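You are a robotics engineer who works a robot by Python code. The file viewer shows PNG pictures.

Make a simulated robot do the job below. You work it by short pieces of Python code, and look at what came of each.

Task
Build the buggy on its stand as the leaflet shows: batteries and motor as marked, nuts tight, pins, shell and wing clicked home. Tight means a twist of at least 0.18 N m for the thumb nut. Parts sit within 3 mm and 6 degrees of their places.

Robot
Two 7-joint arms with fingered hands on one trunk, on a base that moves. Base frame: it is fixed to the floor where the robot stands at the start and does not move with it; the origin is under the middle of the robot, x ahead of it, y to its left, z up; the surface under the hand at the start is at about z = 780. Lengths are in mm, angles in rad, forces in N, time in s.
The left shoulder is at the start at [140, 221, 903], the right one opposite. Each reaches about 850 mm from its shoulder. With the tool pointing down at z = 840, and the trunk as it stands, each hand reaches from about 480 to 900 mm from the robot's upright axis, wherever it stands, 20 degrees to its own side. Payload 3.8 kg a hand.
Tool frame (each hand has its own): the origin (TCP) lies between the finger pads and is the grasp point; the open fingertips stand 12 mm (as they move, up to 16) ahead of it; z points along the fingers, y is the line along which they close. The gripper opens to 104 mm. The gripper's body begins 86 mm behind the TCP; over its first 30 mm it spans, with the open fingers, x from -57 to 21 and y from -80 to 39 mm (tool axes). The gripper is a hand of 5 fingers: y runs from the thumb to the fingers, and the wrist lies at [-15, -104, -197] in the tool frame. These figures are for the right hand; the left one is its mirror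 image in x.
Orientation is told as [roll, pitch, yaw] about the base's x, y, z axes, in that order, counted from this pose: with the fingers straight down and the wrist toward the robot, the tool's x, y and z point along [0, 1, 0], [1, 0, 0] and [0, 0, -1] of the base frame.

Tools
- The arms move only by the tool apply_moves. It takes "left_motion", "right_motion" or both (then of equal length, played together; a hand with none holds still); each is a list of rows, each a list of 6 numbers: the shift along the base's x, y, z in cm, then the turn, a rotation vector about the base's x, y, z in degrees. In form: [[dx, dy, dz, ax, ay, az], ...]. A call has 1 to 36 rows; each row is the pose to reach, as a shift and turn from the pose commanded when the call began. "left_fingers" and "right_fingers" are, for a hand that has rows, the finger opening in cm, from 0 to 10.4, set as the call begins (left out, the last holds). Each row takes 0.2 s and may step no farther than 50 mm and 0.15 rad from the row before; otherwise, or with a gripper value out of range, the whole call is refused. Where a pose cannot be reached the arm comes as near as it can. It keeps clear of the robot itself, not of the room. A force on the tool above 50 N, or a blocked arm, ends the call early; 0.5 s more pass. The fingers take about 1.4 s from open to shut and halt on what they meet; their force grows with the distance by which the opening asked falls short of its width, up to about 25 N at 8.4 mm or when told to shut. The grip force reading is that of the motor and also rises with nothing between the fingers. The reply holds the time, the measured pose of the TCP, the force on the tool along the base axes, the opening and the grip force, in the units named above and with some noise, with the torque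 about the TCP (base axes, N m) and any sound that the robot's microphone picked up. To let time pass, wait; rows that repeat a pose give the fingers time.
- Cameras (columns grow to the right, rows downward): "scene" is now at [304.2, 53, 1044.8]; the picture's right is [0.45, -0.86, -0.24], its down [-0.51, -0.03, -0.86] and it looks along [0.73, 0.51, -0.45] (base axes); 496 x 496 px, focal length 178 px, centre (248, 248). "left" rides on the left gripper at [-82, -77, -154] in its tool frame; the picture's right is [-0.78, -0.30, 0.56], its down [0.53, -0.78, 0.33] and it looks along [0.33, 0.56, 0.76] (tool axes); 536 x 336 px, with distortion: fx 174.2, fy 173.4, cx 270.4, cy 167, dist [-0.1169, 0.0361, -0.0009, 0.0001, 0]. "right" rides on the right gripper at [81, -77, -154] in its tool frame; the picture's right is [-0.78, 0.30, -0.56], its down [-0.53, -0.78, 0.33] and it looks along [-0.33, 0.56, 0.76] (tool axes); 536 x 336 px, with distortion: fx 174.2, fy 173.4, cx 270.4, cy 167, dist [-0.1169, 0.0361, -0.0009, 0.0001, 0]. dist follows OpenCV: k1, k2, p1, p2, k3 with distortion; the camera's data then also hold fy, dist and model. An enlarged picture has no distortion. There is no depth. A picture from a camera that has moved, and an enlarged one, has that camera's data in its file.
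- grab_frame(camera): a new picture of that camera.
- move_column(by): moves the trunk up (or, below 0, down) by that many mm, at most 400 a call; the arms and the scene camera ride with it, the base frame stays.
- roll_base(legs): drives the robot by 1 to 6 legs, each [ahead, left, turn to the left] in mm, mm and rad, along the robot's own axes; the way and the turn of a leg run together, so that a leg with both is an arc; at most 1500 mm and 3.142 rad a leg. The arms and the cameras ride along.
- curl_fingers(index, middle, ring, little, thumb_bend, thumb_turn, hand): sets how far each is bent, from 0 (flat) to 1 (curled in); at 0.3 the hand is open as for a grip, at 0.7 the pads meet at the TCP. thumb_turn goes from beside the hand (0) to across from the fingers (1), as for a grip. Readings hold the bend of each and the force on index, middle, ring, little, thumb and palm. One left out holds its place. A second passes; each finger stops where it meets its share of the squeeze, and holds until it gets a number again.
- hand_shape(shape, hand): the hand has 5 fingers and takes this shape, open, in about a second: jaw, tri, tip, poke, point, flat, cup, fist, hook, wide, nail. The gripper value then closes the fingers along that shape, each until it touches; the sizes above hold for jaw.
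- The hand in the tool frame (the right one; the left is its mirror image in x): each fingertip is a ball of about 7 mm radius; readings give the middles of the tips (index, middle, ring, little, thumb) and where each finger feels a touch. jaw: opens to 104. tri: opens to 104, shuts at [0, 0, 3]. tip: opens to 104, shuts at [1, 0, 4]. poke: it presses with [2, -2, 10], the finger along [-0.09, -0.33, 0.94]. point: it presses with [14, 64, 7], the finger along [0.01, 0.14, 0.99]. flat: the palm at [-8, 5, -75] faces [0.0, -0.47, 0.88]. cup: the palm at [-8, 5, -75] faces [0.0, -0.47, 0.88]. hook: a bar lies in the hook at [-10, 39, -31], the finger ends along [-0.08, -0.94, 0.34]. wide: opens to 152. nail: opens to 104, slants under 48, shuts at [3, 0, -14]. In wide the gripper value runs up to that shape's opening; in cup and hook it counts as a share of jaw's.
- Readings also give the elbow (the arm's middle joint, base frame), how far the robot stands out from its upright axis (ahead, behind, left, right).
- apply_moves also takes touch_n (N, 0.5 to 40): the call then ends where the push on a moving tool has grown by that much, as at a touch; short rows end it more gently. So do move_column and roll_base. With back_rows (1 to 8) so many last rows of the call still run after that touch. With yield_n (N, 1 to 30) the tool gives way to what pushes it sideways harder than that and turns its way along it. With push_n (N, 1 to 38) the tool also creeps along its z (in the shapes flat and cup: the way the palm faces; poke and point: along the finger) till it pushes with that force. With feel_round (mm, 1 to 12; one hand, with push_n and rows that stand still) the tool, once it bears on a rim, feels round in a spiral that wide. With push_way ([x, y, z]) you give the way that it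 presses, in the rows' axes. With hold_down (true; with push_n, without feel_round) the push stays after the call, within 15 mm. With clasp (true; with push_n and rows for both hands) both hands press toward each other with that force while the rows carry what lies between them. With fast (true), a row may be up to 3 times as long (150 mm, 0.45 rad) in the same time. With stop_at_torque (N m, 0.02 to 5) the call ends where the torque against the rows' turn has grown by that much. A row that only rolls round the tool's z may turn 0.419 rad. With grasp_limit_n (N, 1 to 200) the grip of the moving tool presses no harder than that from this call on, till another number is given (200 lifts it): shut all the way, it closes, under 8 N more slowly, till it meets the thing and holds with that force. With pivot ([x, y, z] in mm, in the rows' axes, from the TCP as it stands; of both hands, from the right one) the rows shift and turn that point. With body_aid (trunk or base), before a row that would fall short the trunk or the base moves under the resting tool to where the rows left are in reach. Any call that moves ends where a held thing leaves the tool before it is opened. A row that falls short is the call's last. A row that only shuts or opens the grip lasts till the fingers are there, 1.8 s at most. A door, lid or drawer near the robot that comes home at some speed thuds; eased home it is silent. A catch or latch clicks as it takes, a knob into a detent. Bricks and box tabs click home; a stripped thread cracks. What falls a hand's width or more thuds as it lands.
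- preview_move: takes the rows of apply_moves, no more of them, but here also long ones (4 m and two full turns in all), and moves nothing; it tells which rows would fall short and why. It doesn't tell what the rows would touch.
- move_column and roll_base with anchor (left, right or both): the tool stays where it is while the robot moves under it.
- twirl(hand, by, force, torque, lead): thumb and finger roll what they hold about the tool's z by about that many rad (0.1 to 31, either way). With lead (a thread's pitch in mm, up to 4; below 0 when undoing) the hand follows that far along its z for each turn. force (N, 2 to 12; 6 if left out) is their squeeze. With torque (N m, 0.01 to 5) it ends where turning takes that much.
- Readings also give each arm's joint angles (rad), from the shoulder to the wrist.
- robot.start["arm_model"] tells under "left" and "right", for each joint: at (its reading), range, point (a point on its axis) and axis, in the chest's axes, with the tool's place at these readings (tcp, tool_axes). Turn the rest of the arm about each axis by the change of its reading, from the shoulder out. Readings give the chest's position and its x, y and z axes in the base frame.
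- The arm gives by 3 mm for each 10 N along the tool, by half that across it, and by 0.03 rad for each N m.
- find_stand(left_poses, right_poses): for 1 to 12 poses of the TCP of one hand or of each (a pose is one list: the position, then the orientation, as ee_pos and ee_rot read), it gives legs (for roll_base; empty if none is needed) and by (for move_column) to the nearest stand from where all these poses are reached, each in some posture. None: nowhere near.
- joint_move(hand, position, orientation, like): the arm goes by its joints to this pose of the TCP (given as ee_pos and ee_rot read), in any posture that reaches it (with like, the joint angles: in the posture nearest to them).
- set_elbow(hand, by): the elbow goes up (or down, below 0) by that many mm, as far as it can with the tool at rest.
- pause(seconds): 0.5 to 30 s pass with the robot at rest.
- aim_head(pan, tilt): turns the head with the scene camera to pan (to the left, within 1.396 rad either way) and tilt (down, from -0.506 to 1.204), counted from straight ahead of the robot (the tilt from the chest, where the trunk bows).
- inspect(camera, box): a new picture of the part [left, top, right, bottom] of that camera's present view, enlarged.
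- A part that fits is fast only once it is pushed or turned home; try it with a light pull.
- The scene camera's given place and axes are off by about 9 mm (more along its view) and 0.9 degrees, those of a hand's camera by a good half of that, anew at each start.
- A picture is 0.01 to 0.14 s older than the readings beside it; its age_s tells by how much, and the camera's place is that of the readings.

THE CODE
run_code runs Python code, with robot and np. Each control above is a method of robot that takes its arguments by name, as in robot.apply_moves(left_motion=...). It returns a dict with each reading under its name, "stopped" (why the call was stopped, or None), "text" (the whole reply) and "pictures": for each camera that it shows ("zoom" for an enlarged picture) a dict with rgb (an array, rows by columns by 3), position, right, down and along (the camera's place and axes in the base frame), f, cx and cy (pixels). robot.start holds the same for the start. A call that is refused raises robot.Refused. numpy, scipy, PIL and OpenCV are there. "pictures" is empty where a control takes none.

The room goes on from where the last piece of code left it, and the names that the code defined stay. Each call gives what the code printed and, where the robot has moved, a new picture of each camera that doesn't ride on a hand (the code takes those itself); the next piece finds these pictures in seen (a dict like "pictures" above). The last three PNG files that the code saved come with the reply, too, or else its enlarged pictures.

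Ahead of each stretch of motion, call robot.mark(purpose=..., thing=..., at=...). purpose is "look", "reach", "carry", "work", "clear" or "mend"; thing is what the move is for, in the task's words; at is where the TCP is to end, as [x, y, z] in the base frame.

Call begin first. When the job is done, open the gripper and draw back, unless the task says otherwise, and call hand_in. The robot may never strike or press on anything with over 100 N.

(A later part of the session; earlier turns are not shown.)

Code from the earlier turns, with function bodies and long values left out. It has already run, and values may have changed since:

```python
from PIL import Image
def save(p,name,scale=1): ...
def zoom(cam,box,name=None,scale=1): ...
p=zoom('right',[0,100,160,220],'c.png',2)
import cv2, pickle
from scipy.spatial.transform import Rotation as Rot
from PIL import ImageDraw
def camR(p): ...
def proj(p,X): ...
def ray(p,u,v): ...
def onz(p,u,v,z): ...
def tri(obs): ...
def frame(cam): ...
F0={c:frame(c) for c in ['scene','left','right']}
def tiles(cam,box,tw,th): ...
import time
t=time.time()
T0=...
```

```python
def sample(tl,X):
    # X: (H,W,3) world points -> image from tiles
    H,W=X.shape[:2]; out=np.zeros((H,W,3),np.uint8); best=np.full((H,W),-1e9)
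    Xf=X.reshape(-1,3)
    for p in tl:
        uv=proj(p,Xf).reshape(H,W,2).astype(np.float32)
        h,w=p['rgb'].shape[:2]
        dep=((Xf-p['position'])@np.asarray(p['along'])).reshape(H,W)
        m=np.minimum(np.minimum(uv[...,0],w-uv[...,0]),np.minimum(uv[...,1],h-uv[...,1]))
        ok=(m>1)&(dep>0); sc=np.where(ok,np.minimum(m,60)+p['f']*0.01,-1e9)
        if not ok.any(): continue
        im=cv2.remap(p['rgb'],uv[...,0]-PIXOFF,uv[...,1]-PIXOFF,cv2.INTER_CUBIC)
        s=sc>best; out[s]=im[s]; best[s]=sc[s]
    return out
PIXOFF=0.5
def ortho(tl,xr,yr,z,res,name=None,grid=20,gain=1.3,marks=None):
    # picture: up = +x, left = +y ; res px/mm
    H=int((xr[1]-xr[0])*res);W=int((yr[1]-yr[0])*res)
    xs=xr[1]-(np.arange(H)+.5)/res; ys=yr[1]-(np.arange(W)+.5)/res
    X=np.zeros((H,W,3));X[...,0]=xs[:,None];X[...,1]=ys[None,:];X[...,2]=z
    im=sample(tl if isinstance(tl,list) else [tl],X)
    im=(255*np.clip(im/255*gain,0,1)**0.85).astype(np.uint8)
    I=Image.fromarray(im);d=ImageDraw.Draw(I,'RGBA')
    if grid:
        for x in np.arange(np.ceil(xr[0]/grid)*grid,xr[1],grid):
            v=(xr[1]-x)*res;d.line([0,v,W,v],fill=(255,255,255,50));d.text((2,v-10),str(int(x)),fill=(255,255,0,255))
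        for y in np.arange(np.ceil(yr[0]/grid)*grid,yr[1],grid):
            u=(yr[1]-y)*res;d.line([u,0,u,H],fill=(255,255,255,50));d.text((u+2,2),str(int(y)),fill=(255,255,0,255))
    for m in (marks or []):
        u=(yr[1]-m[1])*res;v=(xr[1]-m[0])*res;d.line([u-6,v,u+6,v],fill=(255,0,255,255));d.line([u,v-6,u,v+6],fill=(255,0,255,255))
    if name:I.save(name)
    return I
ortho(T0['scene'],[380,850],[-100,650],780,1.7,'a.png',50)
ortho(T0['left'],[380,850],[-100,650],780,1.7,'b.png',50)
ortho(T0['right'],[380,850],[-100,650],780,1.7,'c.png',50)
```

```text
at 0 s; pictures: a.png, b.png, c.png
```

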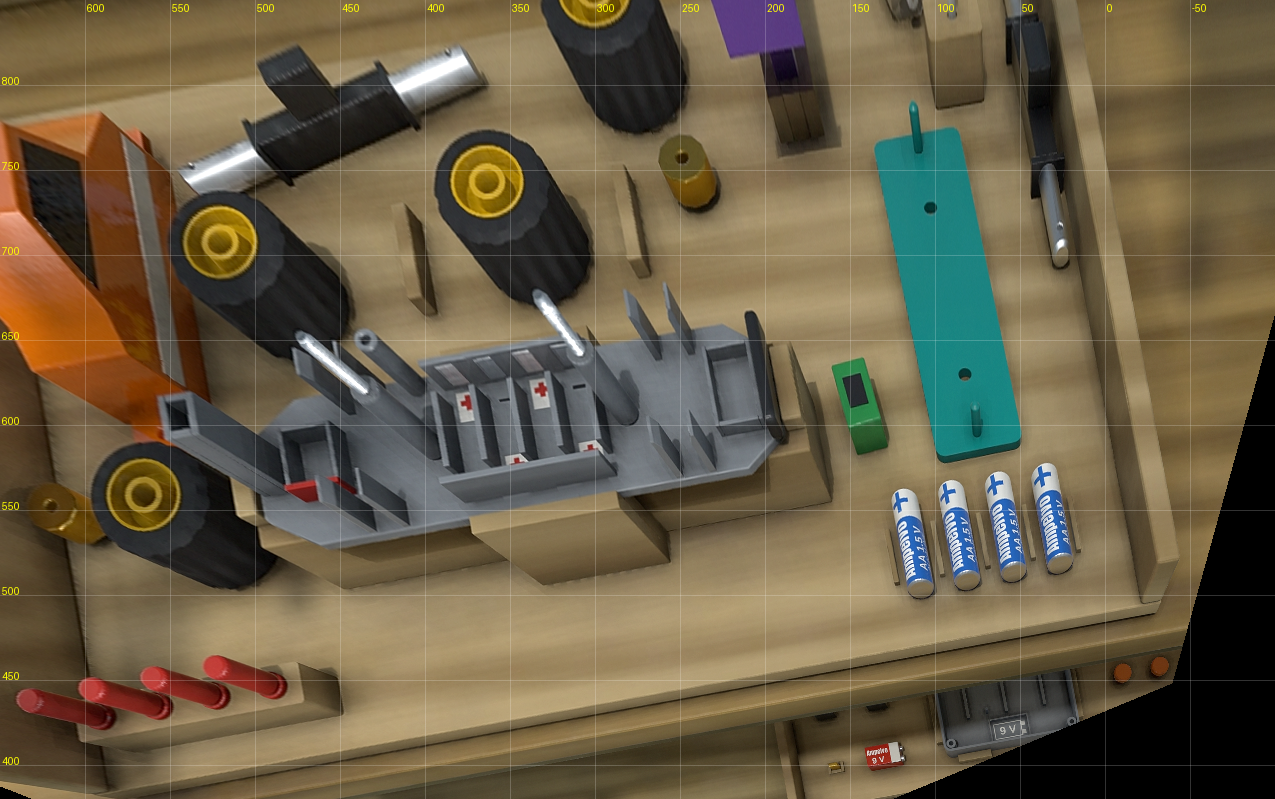

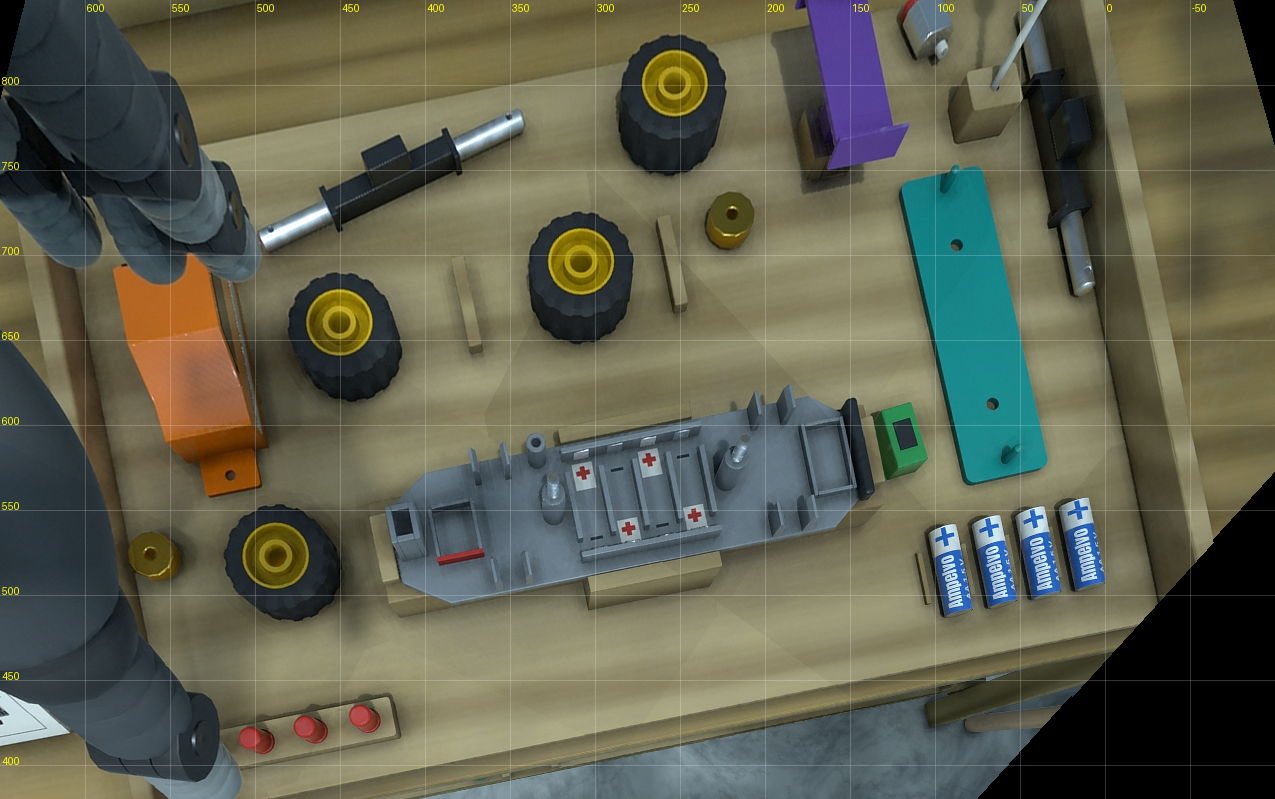

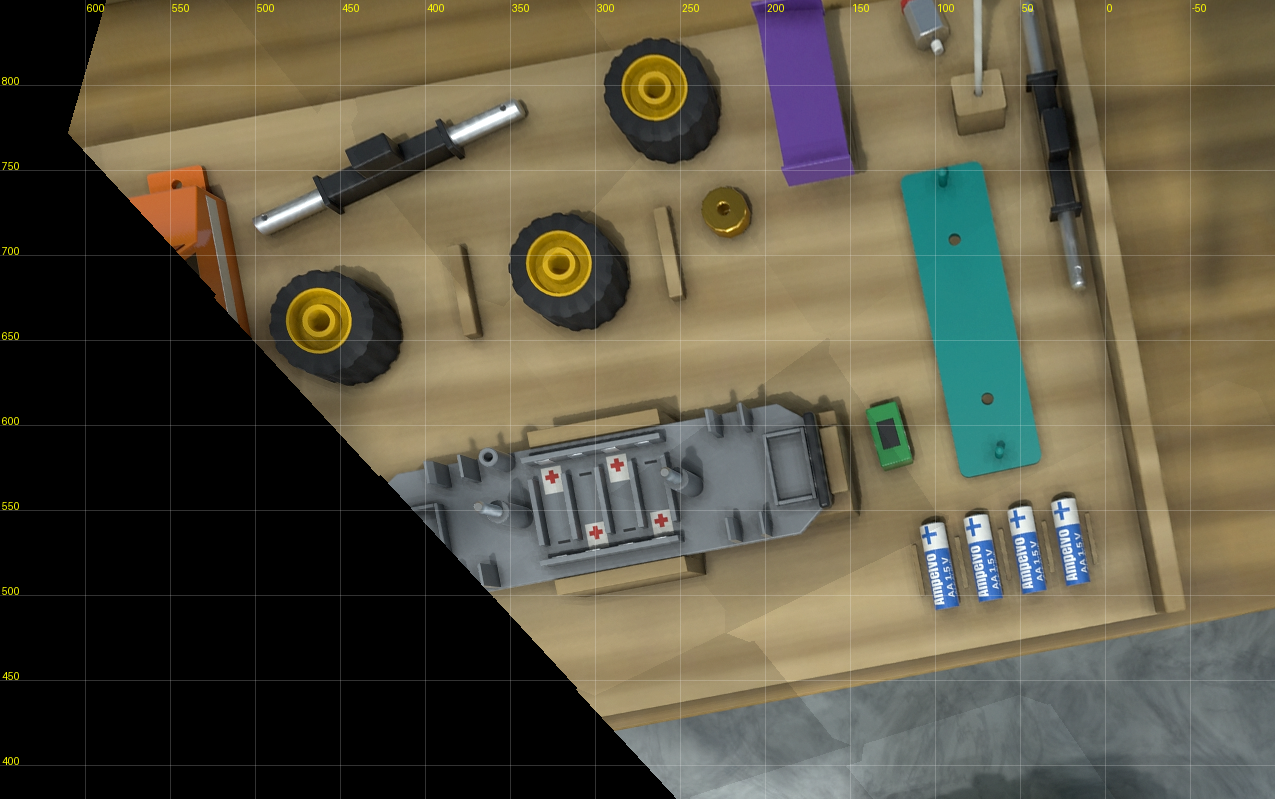

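```python
AM=robot.start['arm_model']
R0=np.array([[0,1,0],[1,0,0],[0,0,-1.]]).T  # columns = tool axes
def Rtool(rpy): return Rot.from_euler('xyz',rpy).as_matrix()@R0
def rpy_of(R): return Rot.from_matrix(R@R0.T).as_euler('xyz')
def rotm(a,t):
    K=np.array([[0,-a[2],a[1]],[a[2],0,-a[0]],[-a[1],a[0],0]]);return np.eye(3)+np.sin(t)*K+(1-np.cos(t))*K@K
ARM={h:dict(at=np.array(AM[h]['at']),lo=np.array(AM[h]['range'])[:,0],hi=np.array(AM[h]['range'])[:,1],pt=np.array(AM[h]['point']),ax=np.array([np.array(a)/np.linalg.norm(a) for a in AM[h]['axis']]),tcp=np.array(AM[h]['tcp']),R=np.array(AM[h]['tool_axes']).T) for h in AM}
def fk(h,q,chest):
    A=ARM[h];Rc=chest[1].copy();tc=chest[0].copy();P=[];Z=[]
    for i in range(7):
        P.append(Rc@A['pt'][i]+tc);Z.append(Rc@A['ax'][i])
        Ri=rotm(A['ax'][i],q[i]-A['at'][i]);ti=A['pt'][i]-Ri@A['pt'][i]
        tc=Rc@ti+tc;Rc=Rc@Ri
    return Rc@A['tcp']+tc,Rc@A['R'],np.array(P),np.array(Z)
def chest_of(r): return (np.array(r['chest position'],float),np.array(r['chest axes'],float).T)
ch0=chest_of(robot.start)
for h in ['left','right']:
    t,R,P,Z=fk(h,robot.start[h+'_joint angles'],ch0);print(t.round(1),rpy_of(R).round(3));print(P.round(0));print(Z.round(2))
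def ik(h,pos,R,chest,q0,it=60,mid=0.02):
    A=ARM[h];q=np.array(q0,float);c=(A['lo']+A['hi'])/2;w=(A['hi']-A['lo'])/2
    for k in range(it):
        t,Rt,P,Z=fk(h,q,chest)
        e=np.r_[(pos-t)/200,Rot.from_matrix(R@Rt.T).as_rotvec()]
        J=np.vstack([np.cross(Z,t-P).T/200,Z.T])
        Ji=J.T@np.linalg.inv(J@J.T+1e-3*np.eye(6))
        dq=Ji@e; s=(q-c)/w
        if k<it-8: dq+=(np.eye(7)-Ji@J)@(-0.3*s**5/w)
        n=np.abs(dq).max()
        if n>0.4:dq*=0.4/n
        q=np.clip(q+dq,A['lo'],A['hi'])
    t,Rt,P,Z=fk(h,q,chest)
    err=np.linalg.norm(pos-t)+200*np.linalg.norm(Rot.from_matrix(R@Rt.T).as_rotvec())
    return q,err,np.minimum(q-A['lo'],A['hi']-q).min(),P
print(robot.find_stand(right_poses=[[530,90,790,0,0,1.75],[530,90,790,0,0,-1.39],[555,290,830,0,0,-1.39],[555,290,830,0,0,1.75]]))
print(robot.find_stand(left_poses=[[530,90,790,0,0,1.75],[530,90,790,0,0,-1.39],[555,290,830,0,0,-1.39],[555,290,830,0,0,1.75]]))
save(F0['scene'],'a.png',2)
```

```text
[ 435.8  403.8 1057.6] [-0.001  0.     0.   ]
[[ 139.  152.  903.]
 [ 139.  221.  903.]
 [ 125.  303.  932.]
 [ 110.  488. 1021.]
 [ 180.  484. 1105.]
 [ 331.  419. 1255.]
 [ 364.  419. 1211.]]
[[ 0.   -1.   -0.  ]
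 [ 0.89 -0.    0.45]
 [ 0.17 -0.93 -0.33]
 [ 0.73  0.34 -0.59]
 [-0.68  0.29 -0.67]
 [-0.24 -0.96 -0.18]
 [-0.6   0.    0.8 ]]
[ 555.1   -7.8 1130.3] [ 0.001  0.001 -0.   ]
[[ 139. -152.  903.]
 [ 139. -221.  903.]
 [ 207. -234.  956.]
 [ 361. -238. 1095.]
 [ 405. -180. 1176.]
 [ 451.  -23. 1328.]
 [ 484.  -23. 1284.]]
[[ 0.   -1.   -0.  ]
 [ 0.62 -0.   -0.79]
 [ 0.78 -0.15  0.61]
 [-0.6  -0.46  0.65]
 [ 0.2   0.7   0.68]
 [-0.62  0.63 -0.47]
 [ 0.6   0.   -0.8 ]]
{'stopped': None, 'text': 'legs: [[75.0, 225.0, 0.0]]\nby: 0.0', 'legs': [[75.0, 225.0, 0.0]], 'by': 0.0, 'pictures': {}}
{'stopped': None, 'text': 'legs: []\nby: 0.0', 'legs': [], 'by': 0.0, 'pictures': {}}
at 0 s; pictures: scene, a.png
```

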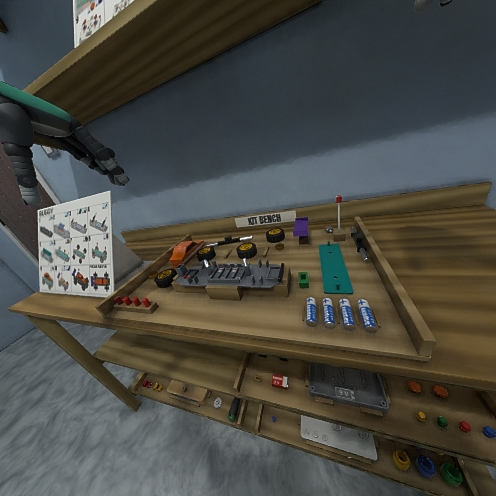

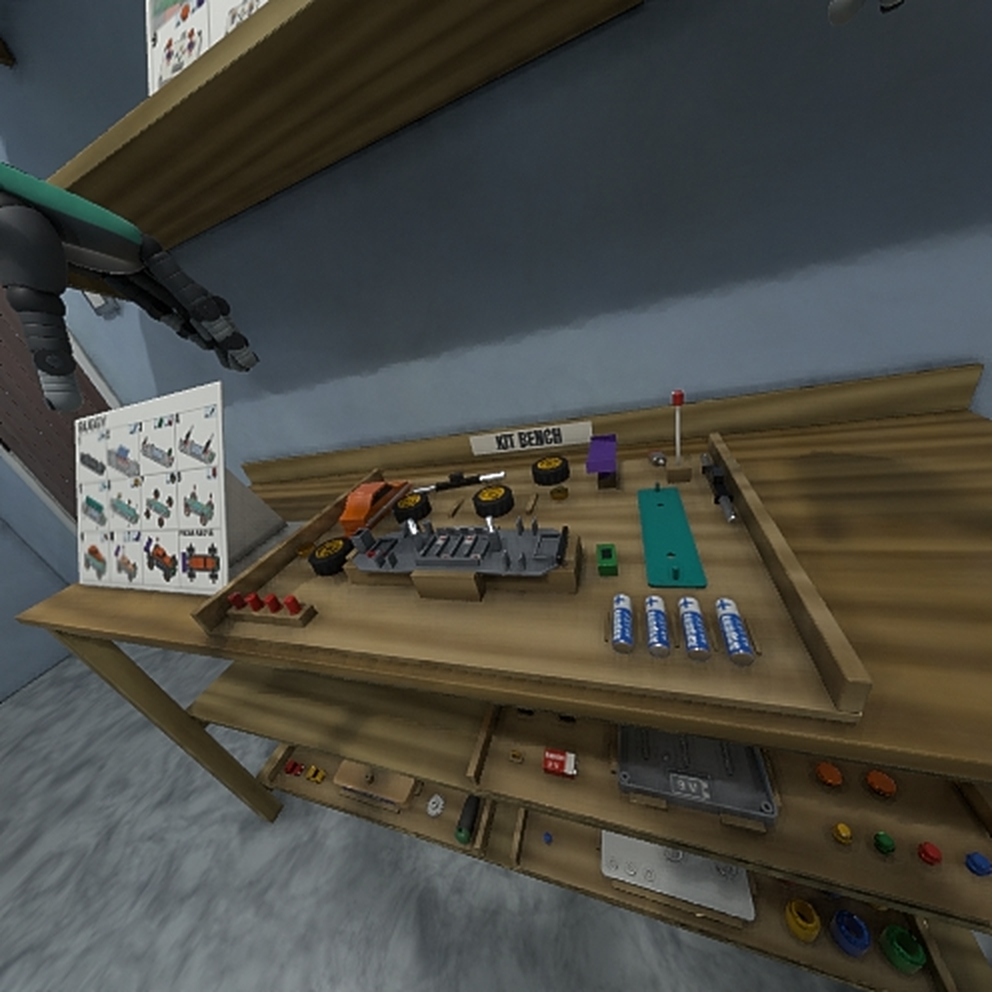

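```python
def patch(tl,c,z,half,res):
    n=int(2*half*res)
    xs=c[0]+half-(np.arange(n)+.5)/res; ys=c[1]+half-(np.arange(n)+.5)/res
    X=np.zeros((n,n,3));X[...,0]=xs[:,None];X[...,1]=ys[None,:];X[...,2]=z
    return sample(tl,X),X
def px2w(u,v): return (850-v/1.7,650-u/1.7)
LM0={ # name: kind, half, {cam:(u,v) in the 1.7px/mm orthos}
 'c1':('red',7,{'scene':(466,402),'left':(583,472),'right':(552,477)}),
 'c2':('red',7,{'left':(628,528),'right':(596,532)}),
 'c3':('red',7,{'scene':(541,390),'left':(648,460),'right':(617,465)}),
 'c4':('red',7,{'left':(694,516),'right':(661,520)}),
 'h1':('hole',7,{'scene':(930,208),'left':(957,245),'right':(954,239)}),
 'h2':('hole',7,{'scene':(965,374),'left':(992,404),'right':(987,399)}),
 'w1':('yel',28,{'scene':(143,493),'left':(275,556)}),
 'w2':('yel',28,{'scene':(220,242),'left':(339,322),'right':(319,321)}),
 'w3':('yel',28,{'scene':(487,181),'left':(581,262),'right':(558,264)}),
 'w4':('yel',28,{'scene':(594,-10),'left':(674,83),'right':(654,88)}),
 'b1':('blue',8,{'scene':(901,501),'left':(944,539),'right':(930,535)}),
 'b2':('blue',8,{'scene':(949,491),'left':(989,530),'right':(974,527)}),
 'b3':('blue',8,{'scene':(996,483),'left':(1034,521),'right':(1018,519)}),
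 'b4':('blue',8,{'scene':(1043,475),'left':(1078,512),'right':(1062,511)}),
 'g':('dark',13,{'scene':(855,389),'left':(905,434),'right':(888,433)}),
 'as':('dark',4,{'scene':(365,339),'left':(536,443),'right':(488,457)}),
 'n1':('dark',5,{'scene':(682,158),'left':(732,213),'right':(723,209)}),
 'n2':('dark',5,{'scene':(51,505),'left':(150,554)}),
 'ws':('dark',12,{'scene':(177,410),'left':(403,523)}),
}
def centroid(im,kind):
    f=im.astype(float);r,g,b=f[...,0],f[...,1],f[...,2];s=r+g+b+1
    n=im.shape[0]
    if kind=='red': m=(r/s>0.47)
    elif kind=='yel': m=(b/s<0.14)&(s>70)
    elif kind=='blue': m=(b/s>0.45)
    elif kind=='hole': m=((g-r)/s<0.14)
    elif kind=='dark':
        lo=np.percentile(s[n//2-4:n//2+4,n//2-4:n//2+4],50);hi=np.percentile(s,70);m=s<(lo+hi)/2
    k,lab,st,cen=cv2.connectedComponentsWithStats(m.astype(np.uint8))
    if k<2: return None,m
    d=[np.hypot(*(np.argwhere(lab==i)-n/2).T).min()-0.002*st[i,4] if st[i,4]>8 else 1e9 for i in range(1,k)]
    i=1+int(np.argmin(d)) if kind!='yel' else 1+int(np.argmax(st[1:,4]))
    mm=(lab==i).astype(np.uint8)
    if kind in('yel','hole','dark'):
        hull=cv2.convexHull(cv2.findNonZero(mm));mm[:]=0;cv2.fillConvexPoly(mm,hull,1)
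    yx=np.argwhere(mm).mean(0);return yx,mm
OBS0=[];ims=[]
for nme,(kind,half,d) in LM0.items():
    for cam,(u,v) in d.items():
        c=px2w(u,v);res=50/half
        im,X=patch(T0[cam],c,780,half,res);yx,mm=centroid(im,kind)
        P=np.array([c[0]+half-(yx[0]+.5)/res,c[1]+half-(yx[1]+.5)/res,780])
        OBS0.append((nme,cam,P))
        o=np.ascontiguousarray(np.clip(im*1.5,0,255).astype(np.uint8));cs,_=cv2.findContours(mm.astype(np.uint8),0,1);cv2.drawContours(o,cs,-1,(255,0,255),1);cv2.putText(o,nme+cam[0],(2,12),0,0.4,(255,255,0));ims.append(cv2.resize(o,(100,100)))
while len(ims)%11: ims.append(np.zeros((100,100,3),np.uint8))
Image.fromarray(np.vstack([np.hstack(ims[i:i+11]) for i in range(0,len(ims),11)])).save('a.png')
```

```text
Traceback (most recent call last):
  File "code9", line 51, in <module>
    P=np.array([c[0]+half-(yx[0]+.5)/res,c[1]+half-(yx[1]+.5)/res,780])
                           ~~^^^
TypeError: 'NoneType' object is not subscriptable
at 0 s; pictures: none, as the robot has not moved
```

```python
OBS0=[];ims=[]
for nme,(kind,half,d) in LM0.items():
    for cam,(u,v) in d.items():
        c=px2w(u,v);res=50/half
        im,X=patch(T0[cam],c,780,half,res);yx,mm=centroid(im,kind)
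        if yx is not None:
            P=np.array([c[0]+half-(yx[0]+.5)/res,c[1]+half-(yx[1]+.5)/res,780])
            OBS0.append((nme,cam,P))
        o=np.ascontiguousarray(np.clip(im*1.5,0,255).astype(np.uint8));cs,_=cv2.findContours(mm.astype(np.uint8),0,1);cv2.drawContours(o,cs,-1,(255,0,255),1);cv2.putText(o,nme+cam[0],(2,12),0,0.4,(255,255,0));ims.append(cv2.resize(o,(100,100)))
while len(ims)%11: ims.append(np.zeros((100,100,3),np.uint8))
Image.fromarray(np.vstack([np.hstack(ims[i:i+11]) for i in range(0,len(ims),11)])).save('a.png')
```

```text
at 0 s; pictures: a.png
```

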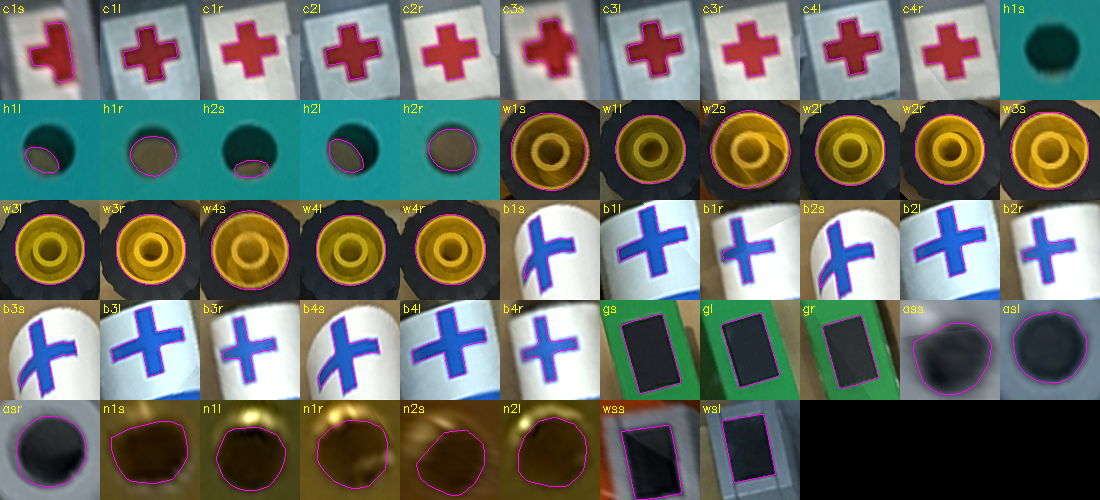

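```python
from scipy.optimize import least_squares
def centroid(im,kind):
    f=im.astype(float);r,g,b=f[...,0],f[...,1],f[...,2];s=r+g+b+1
    n=im.shape[0]
    if kind=='red': m=(r/s>0.47)
    elif kind=='yel': m=(b/s<0.14)&(s>70)
    elif kind=='blue': m=(b/s>0.45)
    elif kind=='hole':
        t=(g+b)/2-r; m=t<0.62*np.percentile(t,80)
    elif kind=='dark':
        lo=np.percentile(s[n//2-4:n//2+4,n//2-4:n//2+4],50);hi=np.percentile(s,70);m=s<(lo+hi)/2
    k,lab,st,cen=cv2.connectedComponentsWithStats(m.astype(np.uint8))
    if k<2: return None,m
    d=[np.hypot(*(np.argwhere(lab==i)-n/2).T).min()-0.002*st[i,4] if st[i,4]>8 else 1e9 for i in range(1,k)]
    i=1+int(np.argmin(d)) if kind!='yel' else 1+int(np.argmax(st[1:,4]))
    mm=(lab==i).astype(np.uint8)
    if kind in('yel','hole','dark'):
        hull=cv2.convexHull(cv2.findNonZero(mm));mm[:]=0;cv2.fillConvexPoly(mm,hull,1)
    yx=np.argwhere(mm).mean(0);return yx,mm
OBS=[] # (landmark, cam, view id, reported position, reported R(rows), ray in camera frame, sigma mm)
def orthoR(R):
    U,S,V=np.linalg.svd(R);return U@V
for nme,(kind,half,d) in LM0.items():
    for cam,(u,v) in d.items():
        if (nme,cam) in[('c1','scene'),('c3','scene'),('as','scene')] or (nme[0]=='b' and cam=='scene'): continue
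        c=px2w(u,v);res=50/half
        im,X=patch(T0[cam],c,780,half,res);yx,mm=centroid(im,kind)
        P=np.array([c[0]+half-(yx[0]+.5)/res,c[1]+half-(yx[1]+.5)/res,780])
        p=T0[cam][0];Rr=orthoR(camR(p));dd=Rr@(P-p['position']);
        OBS.append((nme,cam,0,np.array(p['position']),Rr,dd/np.linalg.norm(dd),0.6 if nme[0] in 'bn' else 0.3))
CAL={c:np.zeros(6) for c in ['scene','left','right']}
def corr(pos,Rr,k): # k: dt (cam frame), rotvec (cam frame)
    return pos+k[:3]@Rr, Rot.from_rotvec(k[3:]).as_matrix().T@Rr
print({c:np.ptp([p['position'] for p in T0[c]],axis=0) for c in T0},{c:np.ptp([p['along'] for p in T0[c]],axis=0) for c in T0})
SAMEZ=[['w1','w2','w3','w4'],['c1','c2','c3','c4'],['h1','h2'],['n1','n2'],['b1','b2','b3','b4']]
LMK={}
def BA(extra=None,verbose=True):
    names=sorted({o[0] for o in OBS if sum(q[0]==o[0] for q in OBS)>1});cams=['scene','left','right']
    obs=[o for o in OBS if o[0] in names]
    views=sorted({(o[1],o[2]) for o in obs})
    X0=[]
    for n in names:
        A=np.zeros((3,3));b=np.zeros(3)
        for o in obs:
            if o[0]==n:
                pos,R=corr(o[3],o[4],CAL[o[1]]);d=o[5]@R;M=np.eye(3)-np.outer(d,d);A+=M;b+=M@pos
        X0.append(np.linalg.solve(A,b))
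    nv=len(views)
    x0=np.r_[np.concatenate([CAL[c]*[1,1,1,500,500,500] for c in cams]),np.zeros(6*nv),np.ravel(X0)]
    ci=np.array([cams.index(o[1]) for o in obs]);vi=np.array([views.index((o[1],o[2])) for o in obs]);li=np.array([names.index(o[0]) for o in obs])
    POS=np.array([o[3] for o in obs]);RR=np.array([o[4] for o in obs]);D=np.array([o[5] for o in obs]);SG=np.array([o[6] for o in obs])
    e1=np.cross(D,[0,1,0.01]);e1/=np.linalg.norm(e1,axis=1)[:,None];e2=np.cross(D,e1)
    def f(x,raw=False):
        K=x[:18].reshape(3,6);V=x[18:18+6*nv].reshape(-1,6);L=x[18+6*nv:].reshape(-1,3)
        k=K[ci]+V[vi]
        c=np.einsum('nij,nj->ni',RR,L[li]-POS)-k[:,:3]
        c=Rot.from_rotvec(k[:,3:]/500).inv().apply(c)
        r=np.stack([(c*e1).sum(1),(c*e2).sum(1)],1)
        if raw:return r
        out=[(r/SG[:,None]).ravel(),K[0]/[5,5,8,5,5,5],K[1]/[3,3,4,3,3,3],K[2]/[3,3,4,3,3,3],(V/[.3,.3,.3,.5,.5,.5]).ravel()]
        for g in SAMEZ:
            z=np.array([L[names.index(n),2] for n in g if n in names])
            if len(z)>1: out.append((z-z.mean())/0.15)
        if extra: out.append(np.array(extra({n:L[i] for i,n in enumerate(names)},K)))
        return np.concatenate(out)
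    s=least_squares(f,x0,loss='soft_l1',f_scale=2)
    K=s.x[:18].reshape(3,6);L=s.x[18+6*nv:].reshape(-1,3)
    for i,c in enumerate(cams): CAL[c]=K[i]/[1,1,1,500,500,500]
    for i,n in enumerate(names): LMK[n]=L[i]
    r=f(s.x,True)
    cov=np.linalg.inv(s.jac.T@s.jac);sd=np.sqrt(np.diag(cov))
    if verbose:
        print('rms',np.sqrt((r**2).mean()).round(2),'bad',[(o[0],o[1],o[2],np.linalg.norm(e).round(1)) for o,e in zip(obs,r) if np.linalg.norm(e)>3*o[6]])
        for i,c in enumerate(cams): print(c,K[i,:3].round(1),np.degrees(K[i,3:]/500).round(2),'sd',sd[6*i:6*i+3].round(1),np.degrees(sd[6*i+3:6*i+6]/500).round(2))
        if verbose>1:
            for i,n in enumerate(names): print(n,L[i].round(1),sd[18+6*nv+3*i:18+6*nv+3*i+3].round(1))
    return {v:s.x[18+6*i:24+6*i] for i,v in enumerate(views)}
BA(verbose=2);
```

```text
{'scene': array([0., 0., 0.]), 'left': array([0., 0., 0.]), 'right': array([0., 0., 0.])} {'scene': array([0., 0., 0.]), 'left': array([0., 0., 0.]), 'right': array([0., 0., 0.])}
rms 0.05 bad []
scene [ 8.1  3.3 -1.8] [ 0.04 -0.2  -0.52] sd [3.4 3.8 2.9] [0.21 0.27 0.15]
left [-1.6 -2.6  0.5] [0.48 0.06 0.27] sd [2.7 2.8 2.8] [0.25 0.22 0.22]
right [-2.7  1.1 -4.4] [ 0.12 -0.2  -0.33] sd [3.1 2.4 3. ] [0.25 0.24 0.25]
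as [561.8 330.8 842.9] [3.9 3.4 6.2]
b1 [527.  105.5 806.8] [3.6 2.9 6.6]
b2 [531.8  80.8 806.8] [3.6 3.1 6.6]
b3 [536.5  56.1 806.8] [3.7 3.3 6.6]
b4 [541.1  31.4 806.8] [3.7 3.6 6.6]
c1 [554.8 306.5 825.6] [3.9 3.2 6.4]
c2 [525.2 282.7 825.6] [3.6 3.  6.4]
c3 [561.5 271.5 825.7] [3.9 2.9 6.4]
c4 [531.9 247.7 825.6] [3.6 2.8 6.4]
g [582.8 128.1 809.5] [4.1 2.8 6.6]
h1 [695.9  92.4 798.3] [5.5 3.2 6.8]
h2 [605.6  73.1 798.3] [4.4 3.2 6.8]
n1 [708.5 221.4 805.7] [5.7 3.  6.8]
n2 [521.3 546.5 805.7] [3.9 6.3 6.8]
w1 [514.7 471.7 820. ] [3.6 5.1 6.6]
w2 [639.9 436.3 819.9] [4.9 4.7 6.6]
w3 [671.6 306.4 819.9] [5.2 3.4 6.6]
w4 [767.4 255.  819.9] [6.5 3.2 6.6]
ws [518.5 396.8 851.4] [3.5 4.1 6.1]
at 0 s; pictures: none, as the robot has not moved
```

```python
def cp(p,cam):
    q=dict(p);pos,R=corr(np.array(p['position'],float),orthoR(camR(p)),CAL[cam]);q['position']=pos;q['right'],q['down'],q['along']=R;return q
def setbench():
    global O,TH,RB
    L=LMK;O=np.mean([L[k] for k in['c1','c2','c3','c4']],0)*[1,1,0]
    d=(L['c1']-L['c3'])+(L['c2']-L['c4']);TH=np.arctan2(-d[0],d[1]);RB=Rot.from_euler('z',TH).as_matrix()
setbench();print(O,np.degrees(TH))
def W(b): return np.asarray(b,float)@RB.T+O
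def B(w): return (np.asarray(w,float)-O)@RB
def orthoB(tl,cam,ur,vr,z,res,name=None,grid=10,gain=1.4,marks=None,lab=1):
    tl=[cp(p,cam) for p in (tl if isinstance(tl,list) else [tl])]
    H=int((ur[1]-ur[0])*res);Wd=int((vr[1]-vr[0])*res)
    X=np.zeros((H,Wd,3));X[...,0]=(ur[1]-(np.arange(H)+.5)/res)[:,None];X[...,1]=(vr[1]-(np.arange(Wd)+.5)/res)[None,:];X[...,2]=z
    im=sample(tl,W(X));im=(255*np.clip(im/255*gain,0,1)**0.85).astype(np.uint8)
    I=Image.fromarray(im);d=ImageDraw.Draw(I,'RGBA')
    if grid:
        for x in np.arange(np.ceil(ur[0]/grid)*grid,ur[1],grid):
            v=(ur[1]-x)*res;d.line([0,v,Wd,v],fill=(255,255,255,45));d.text((2,v-10),str(int(x)),fill=(255,255,0,255))
        for y in np.arange(np.ceil(vr[0]/grid)*grid,vr[1],grid):
            u=(vr[1]-y)*res;d.line([u,0,u,H],fill=(255,255,255,45));d.text((u+2,2),str(int(y)),fill=(255,255,0,255))
    for m in (marks or []):
        u=(vr[1]-m[1])*res;v=(ur[1]-m[0])*res;d.line([u-6,v,u+6,v],fill=(255,0,255,255));d.line([u,v-6,u,v+6],fill=(255,0,255,255))
    if name:I.save(name)
    return I
def stack(ims,name,horiz=False):
    w=sum(i.width for i in ims) if horiz else max(i.width for i in ims);h=max(i.height for i in ims) if horiz else sum(i.height for i in ims)
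    I=Image.new('RGB',(w,h));o=0
    for i in ims:
        I.paste(i,(o,0) if horiz else (0,o));o+=i.width if horiz else i.height
    I.save(name);return I
for n in LMK: print(n,B(LMK[n]).round(1),end='; ')
stack([orthoB(T0[c],c,[-50,50],[-140,140],825.5,4.5) for c in ['left','right']],'a.png')
stack([orthoB(F0[c],c,[-700,0],[-600,400],300,0.6,grid=50) for c in ['left','right']],'b.png',True)
orthoB(T0['left'],'left',[-170,290],[-330,330],795,1.9,'c.png',grid=20)
```

```text
[543.35973687 277.09710773   0.        ] 10.853112968942913
as [ 28.3  49.3 842.9]; b1 [ -48.4 -165.5  806.8]; b2 [ -48.4 -190.6  806.8]; b3 [ -48.4 -215.7  806.8]; b4 [ -48.4 -240.9  806.8]; c1 [ 16.8  26.7 825.6]; c2 [-16.8   8.9 825.6]; c3 [ 16.8  -8.9 825.7]; c4 [-16.8 -26.7 825.6]; g [  10.7 -153.7  809.5]; h1 [ 115.1 -210.1  798.3]; h2 [  22.7 -212.1  798.3]; n1 [151.7 -85.8 805.7]; n2 [ 29.1 268.8 805.7]; w1 [  8.5 196.5 820. ]; w2 [124.8 138.2 819.9]; w3 [131.5   4.6 819.9]; w4 [215.9 -63.9 819.9]; ws [ -1.9 122.2 851.4];
at 0 s; pictures: a.png, b.png, c.png
```

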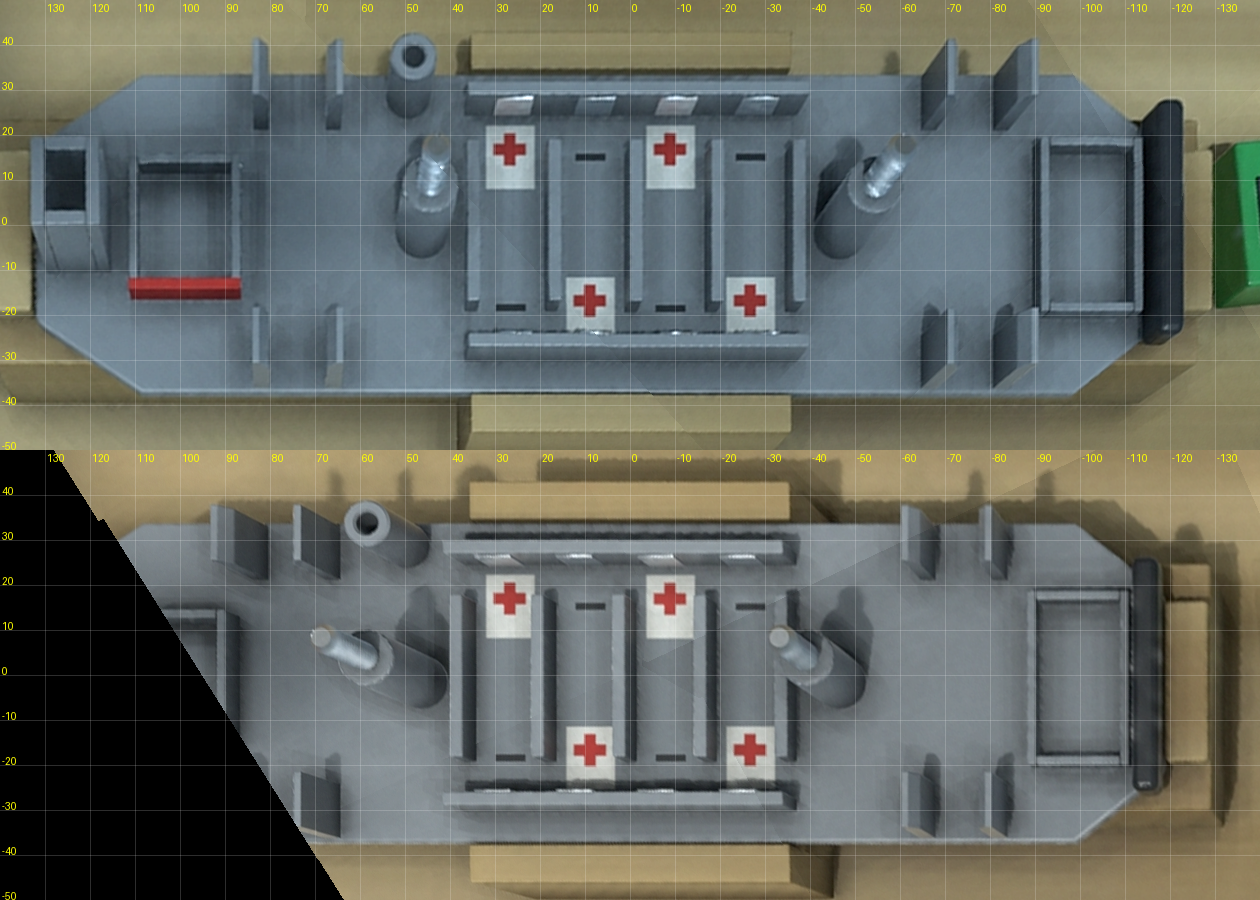

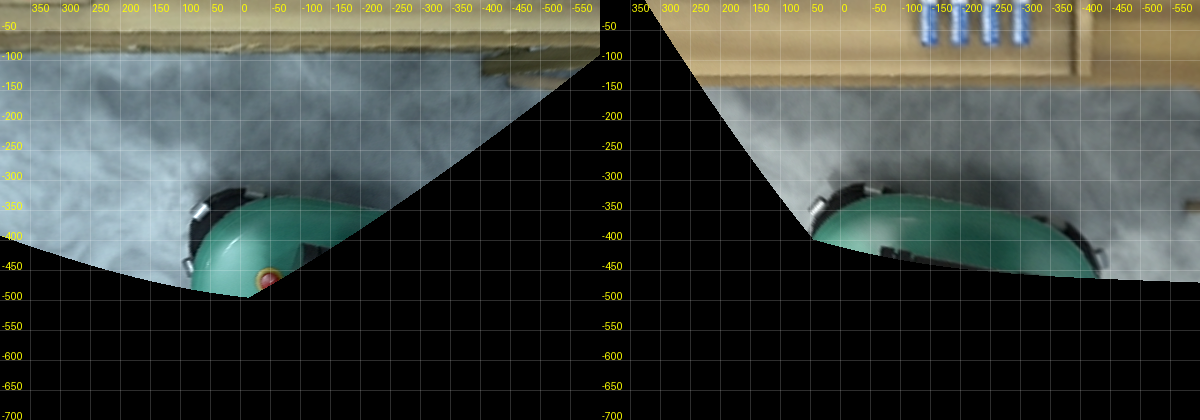

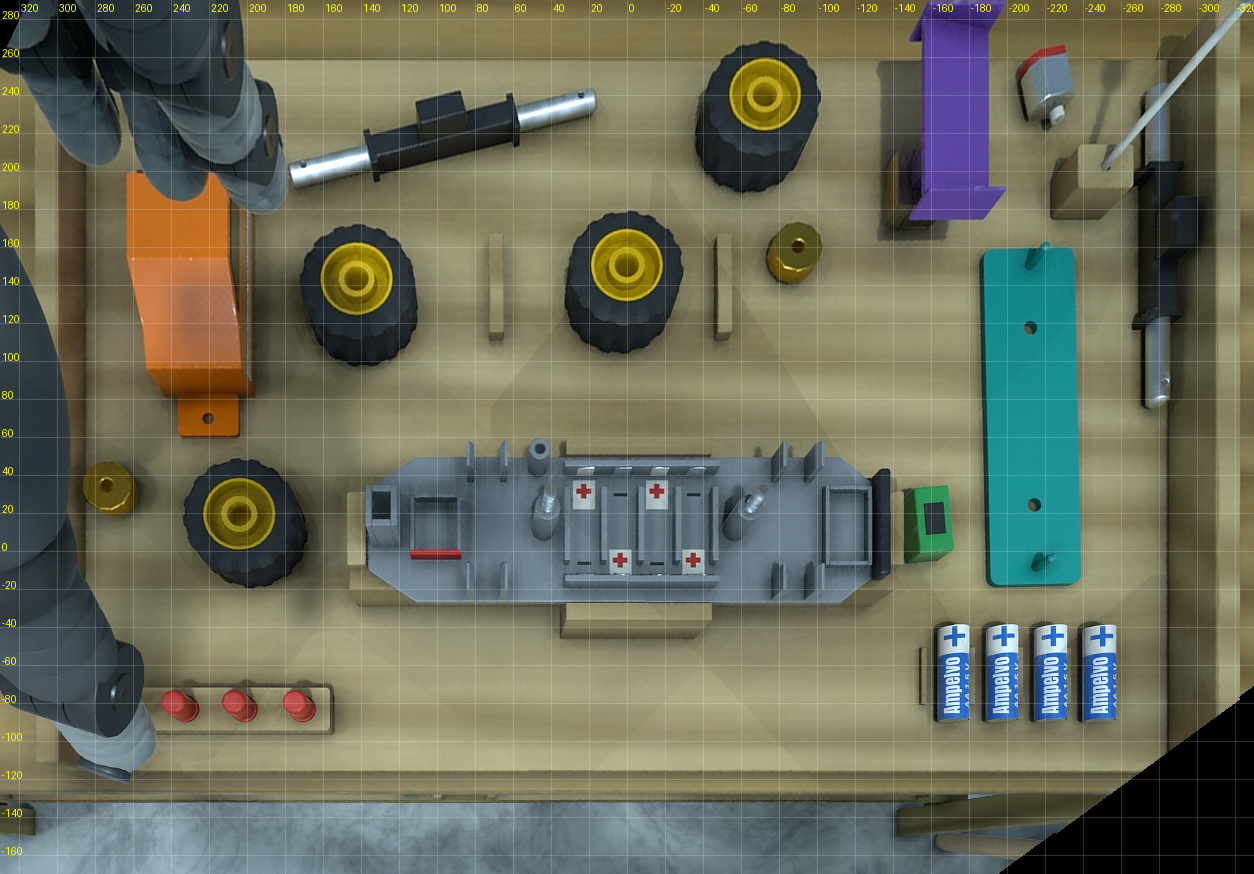

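```python
def RBt(yaw,pitch=0,roll=0): # tool orientation in bench frame (deg)
    return RB@Rot.from_euler('xyz',[roll,pitch,yaw],degrees=True).as_matrix()@R0
def chest_at(D,V,dz=0,dx=0,bow=27.6,dh=0):
    Rz=Rot.from_euler('z',TH+np.radians(dh)).as_matrix()
    return (W([-D,V,0])+Rz@[104.5+dx,-2,921+dz],Rz@Rot.from_euler('y',bow,degrees=True).as_matrix())
QN={'left':np.array(robot.start['left_joint angles'])};QN['right']=None
rng=np.random.default_rng(0)
def ikm(h,pos,R,ch,n=8,seeds=()):
    A=ARM[h];best=None
    for k in range(n+len(seeds)):
        q0=seeds[k] if k<len(seeds) else A['lo']+(A['hi']-A['lo'])*rng.uniform(.15,.85,7)
        q,e,m,P=ik(h,pos,R,ch,q0,it=35)
        if e<2 and (P[3,2]>860 or B(P[3])[0]<-220):
            if best is None or m>best[1]: best=(q,m,P)
            if m>0.25: break
    return best
def scan(h,b,ch,yaws=range(-180,180,30),n=5):
    s='';seeds=[]
    for y in yaws:
        r=ikm(h,W(b),RBt(y),ch,n,seeds)
        if r: seeds=[r[0]]
        s+=' %4s'%('%.2f'%r[1] if r else '-')
    return s
t=time.time()
print(' '*26+''.join(' %4d'%y for y in range(-180,180,30)))
for D,V,dz,dx,bow in[(500,-40,0,0,27.6),(500,-40,150,0,15)]:
    ch=chest_at(D,V,dz,dx,bow);print(D,V,dz)
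    for h,b in[('right',[-64,-200,803]),('right',[0,0,835]),('right',[235,-216,803]),('right',[0,100,835]),('left',[0,0,835]),('left',[150,233,830])]:
        print('%-6s%-20s'%(h,b)+scan(h,b,ch))
print(time.time()-t)
```

```text
-180 -150 -120  -90  -60  -30    0   30   60   90  120  150
500 -40 0
right [-64, -200, 803]     0.14 0.06 0.00 0.04 0.09    -    -    - 0.10 0.29 0.43 0.21
right [0, 0, 835]          0.13    -    - 0.00 0.11 0.28 0.41 0.43 0.27 0.09 0.52 0.31
right [235, -216, 803]        -    -    - 0.09 0.31 0.53 0.66 0.76 0.62 0.29    -    -
right [0, 100, 835]           -    -    -    -    - 0.01 0.37 0.58 0.67 0.63 0.49 0.32
left  [0, 0, 835]          0.04 0.30 0.57 0.35 0.39 0.28 0.29 0.20 0.11 0.05    -    -
left  [150, 233, 830]         -    -    - 0.26 0.45 0.52 0.46 0.33 0.16    -    -    -
500 -40 150
right [-64, -200, 803]        - 0.16 0.26 0.29 0.10    -    -    - 0.05 0.24 0.43 0.35
right [0, 0, 835]          0.27 0.21 0.14 0.20 0.31 0.45 0.39 0.33 0.41 0.60 0.57 0.40
right [235, -216, 803]        -    -    - 0.17 0.46 0.72 0.77 0.12 0.63 0.46    -    -
right [0, 100, 835]        0.12    -    -    - 0.06 0.19 0.38 0.57 0.57 0.13 0.55 0.37
left  [0, 0, 835]          0.18 0.49 0.72 0.42 0.29 0.17 0.19 0.27 0.30 0.23 0.22 0.23
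left  [150, 233, 830]         - 0.04 0.31 0.66 0.66 0.76 0.61 0.45 0.37 0.24 0.15 0.03
7.547313928604126
at 0 s; pictures: none, as the robot has not moved
```

```python
def uzline(cam,u,v):
    p=cp(F0[cam],cam);d=ray(p,u,v)@RB;o=B(p['position']);return o[[0,2]],d[[0,2]]
def uzx(a,b):
    (o1,d1),(o2,d2)=a,b;s=np.linalg.solve(np.array([d1,-d2]).T,o2-o1);return o1+s[0]*d1
print('shelf front low edge',uzx(uzline('scene',200/2,128/2),uzline('right',905/2,230/2)))
print('shelf front top edge',uzx(uzline('scene',200/2,67/2),uzline('right',975/2,200/2)))
print('shelf back',uzx(uzline('scene',400/2,126/2),uzline('right',800/2,10/2)))
p=cp(F0['scene'],'scene')
for uv in[(79,585),(228,593),(289,523)]: print('leaflet foot',B(onz(p,uv[0]/2,uv[1]/2,789)).round(0))
for uv in[(76,421),(220,383)]: print('leaflet top',[B(onz(p,uv[0]/2,uv[1]/2,z)).round(0) for z in (960,980,1000)])
print(B(robot.start['right_ee_pos']),B(robot.start['left_ee_pos']),B([0,0,0]))
def sideB(tl,cam,plane,val,ar,zr,res,name=None,grid=10,gain=1.5):
    # vertical plane u=val (horizontal axis v, left=+v) or v=val (horizontal axis u, right=+u)
    tl=[cp(p,cam) for p in (tl if isinstance(tl,list) else [tl])]
    H=int((zr[1]-zr[0])*res);Wd=int((ar[1]-ar[0])*res)
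    X=np.zeros((H,Wd,3));X[...,2]=(zr[1]-(np.arange(H)+.5)/res)[:,None]
    a=(np.arange(Wd)+.5)/res
    if plane=='u': X[...,0]=val;X[...,1]=(ar[1]-a)[None,:]
    else: X[...,1]=val;X[...,0]=(ar[0]+a)[None,:]
    im=sample(tl,W(X));im=(255*np.clip(im/255*gain,0,1)**0.85).astype(np.uint8)
    I=Image.fromarray(im);d=ImageDraw.Draw(I,'RGBA')
    for z in np.arange(np.ceil(zr[0]/grid)*grid,zr[1],grid):
        v=(zr[1]-z)*res;d.line([0,v,Wd,v],fill=(255,255,255,45));d.text((2,v-10),str(int(z)),fill=(255,255,0,255))
    for y in np.arange(np.ceil(ar[0]/grid)*grid,ar[1],grid):
        u=((ar[1]-y) if plane=='u' else (y-ar[0]))*res;d.line([u,0,u,H],fill=(255,255,255,45));d.text((u+2,2),str(int(y)),fill=(255,255,0,255))
    if name:I.save(name)
    return I
stack([sideB(T0['scene'],'scene','u',u,[-140,140],[800,890],4.5) for u in(-1.7,-30.5)],'a.png')
stack([orthoB(T0[c],c,[150,300],[-310,-110],805,3) for c in ['left','right']],'b.png',True)
zoom('scene',[288,190,370,250],'c.png',2)
```

```text
shelf front low edge [ 139.44161535 1281.96656246]
shelf front top edge [ 139.7681377  1316.90836398]
shelf back [ 352.64551824 1295.73031636]
leaflet foot [-53. 747. 789.]
leaflet foot [-50. 347. 789.]
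leaflet foot [125. 416. 789.]
leaflet top [array([-19617., -48161.,    960.]), array([-14831., -36288.,    980.]), array([-10045., -24414.,   1000.])]
leaflet top [array([-31590., -44477.,    960.]), array([-23841., -33515.,    980.]), array([-16091., -22553.,   1000.])]
[ -40.84341158 -283.88443263 1130.1       ] [ -81.46118401  144.22102933 1058.3       ] [-585.81584633 -169.83051835    0.        ]
at 0 s; pictures: a.png, b.png, c.png
```

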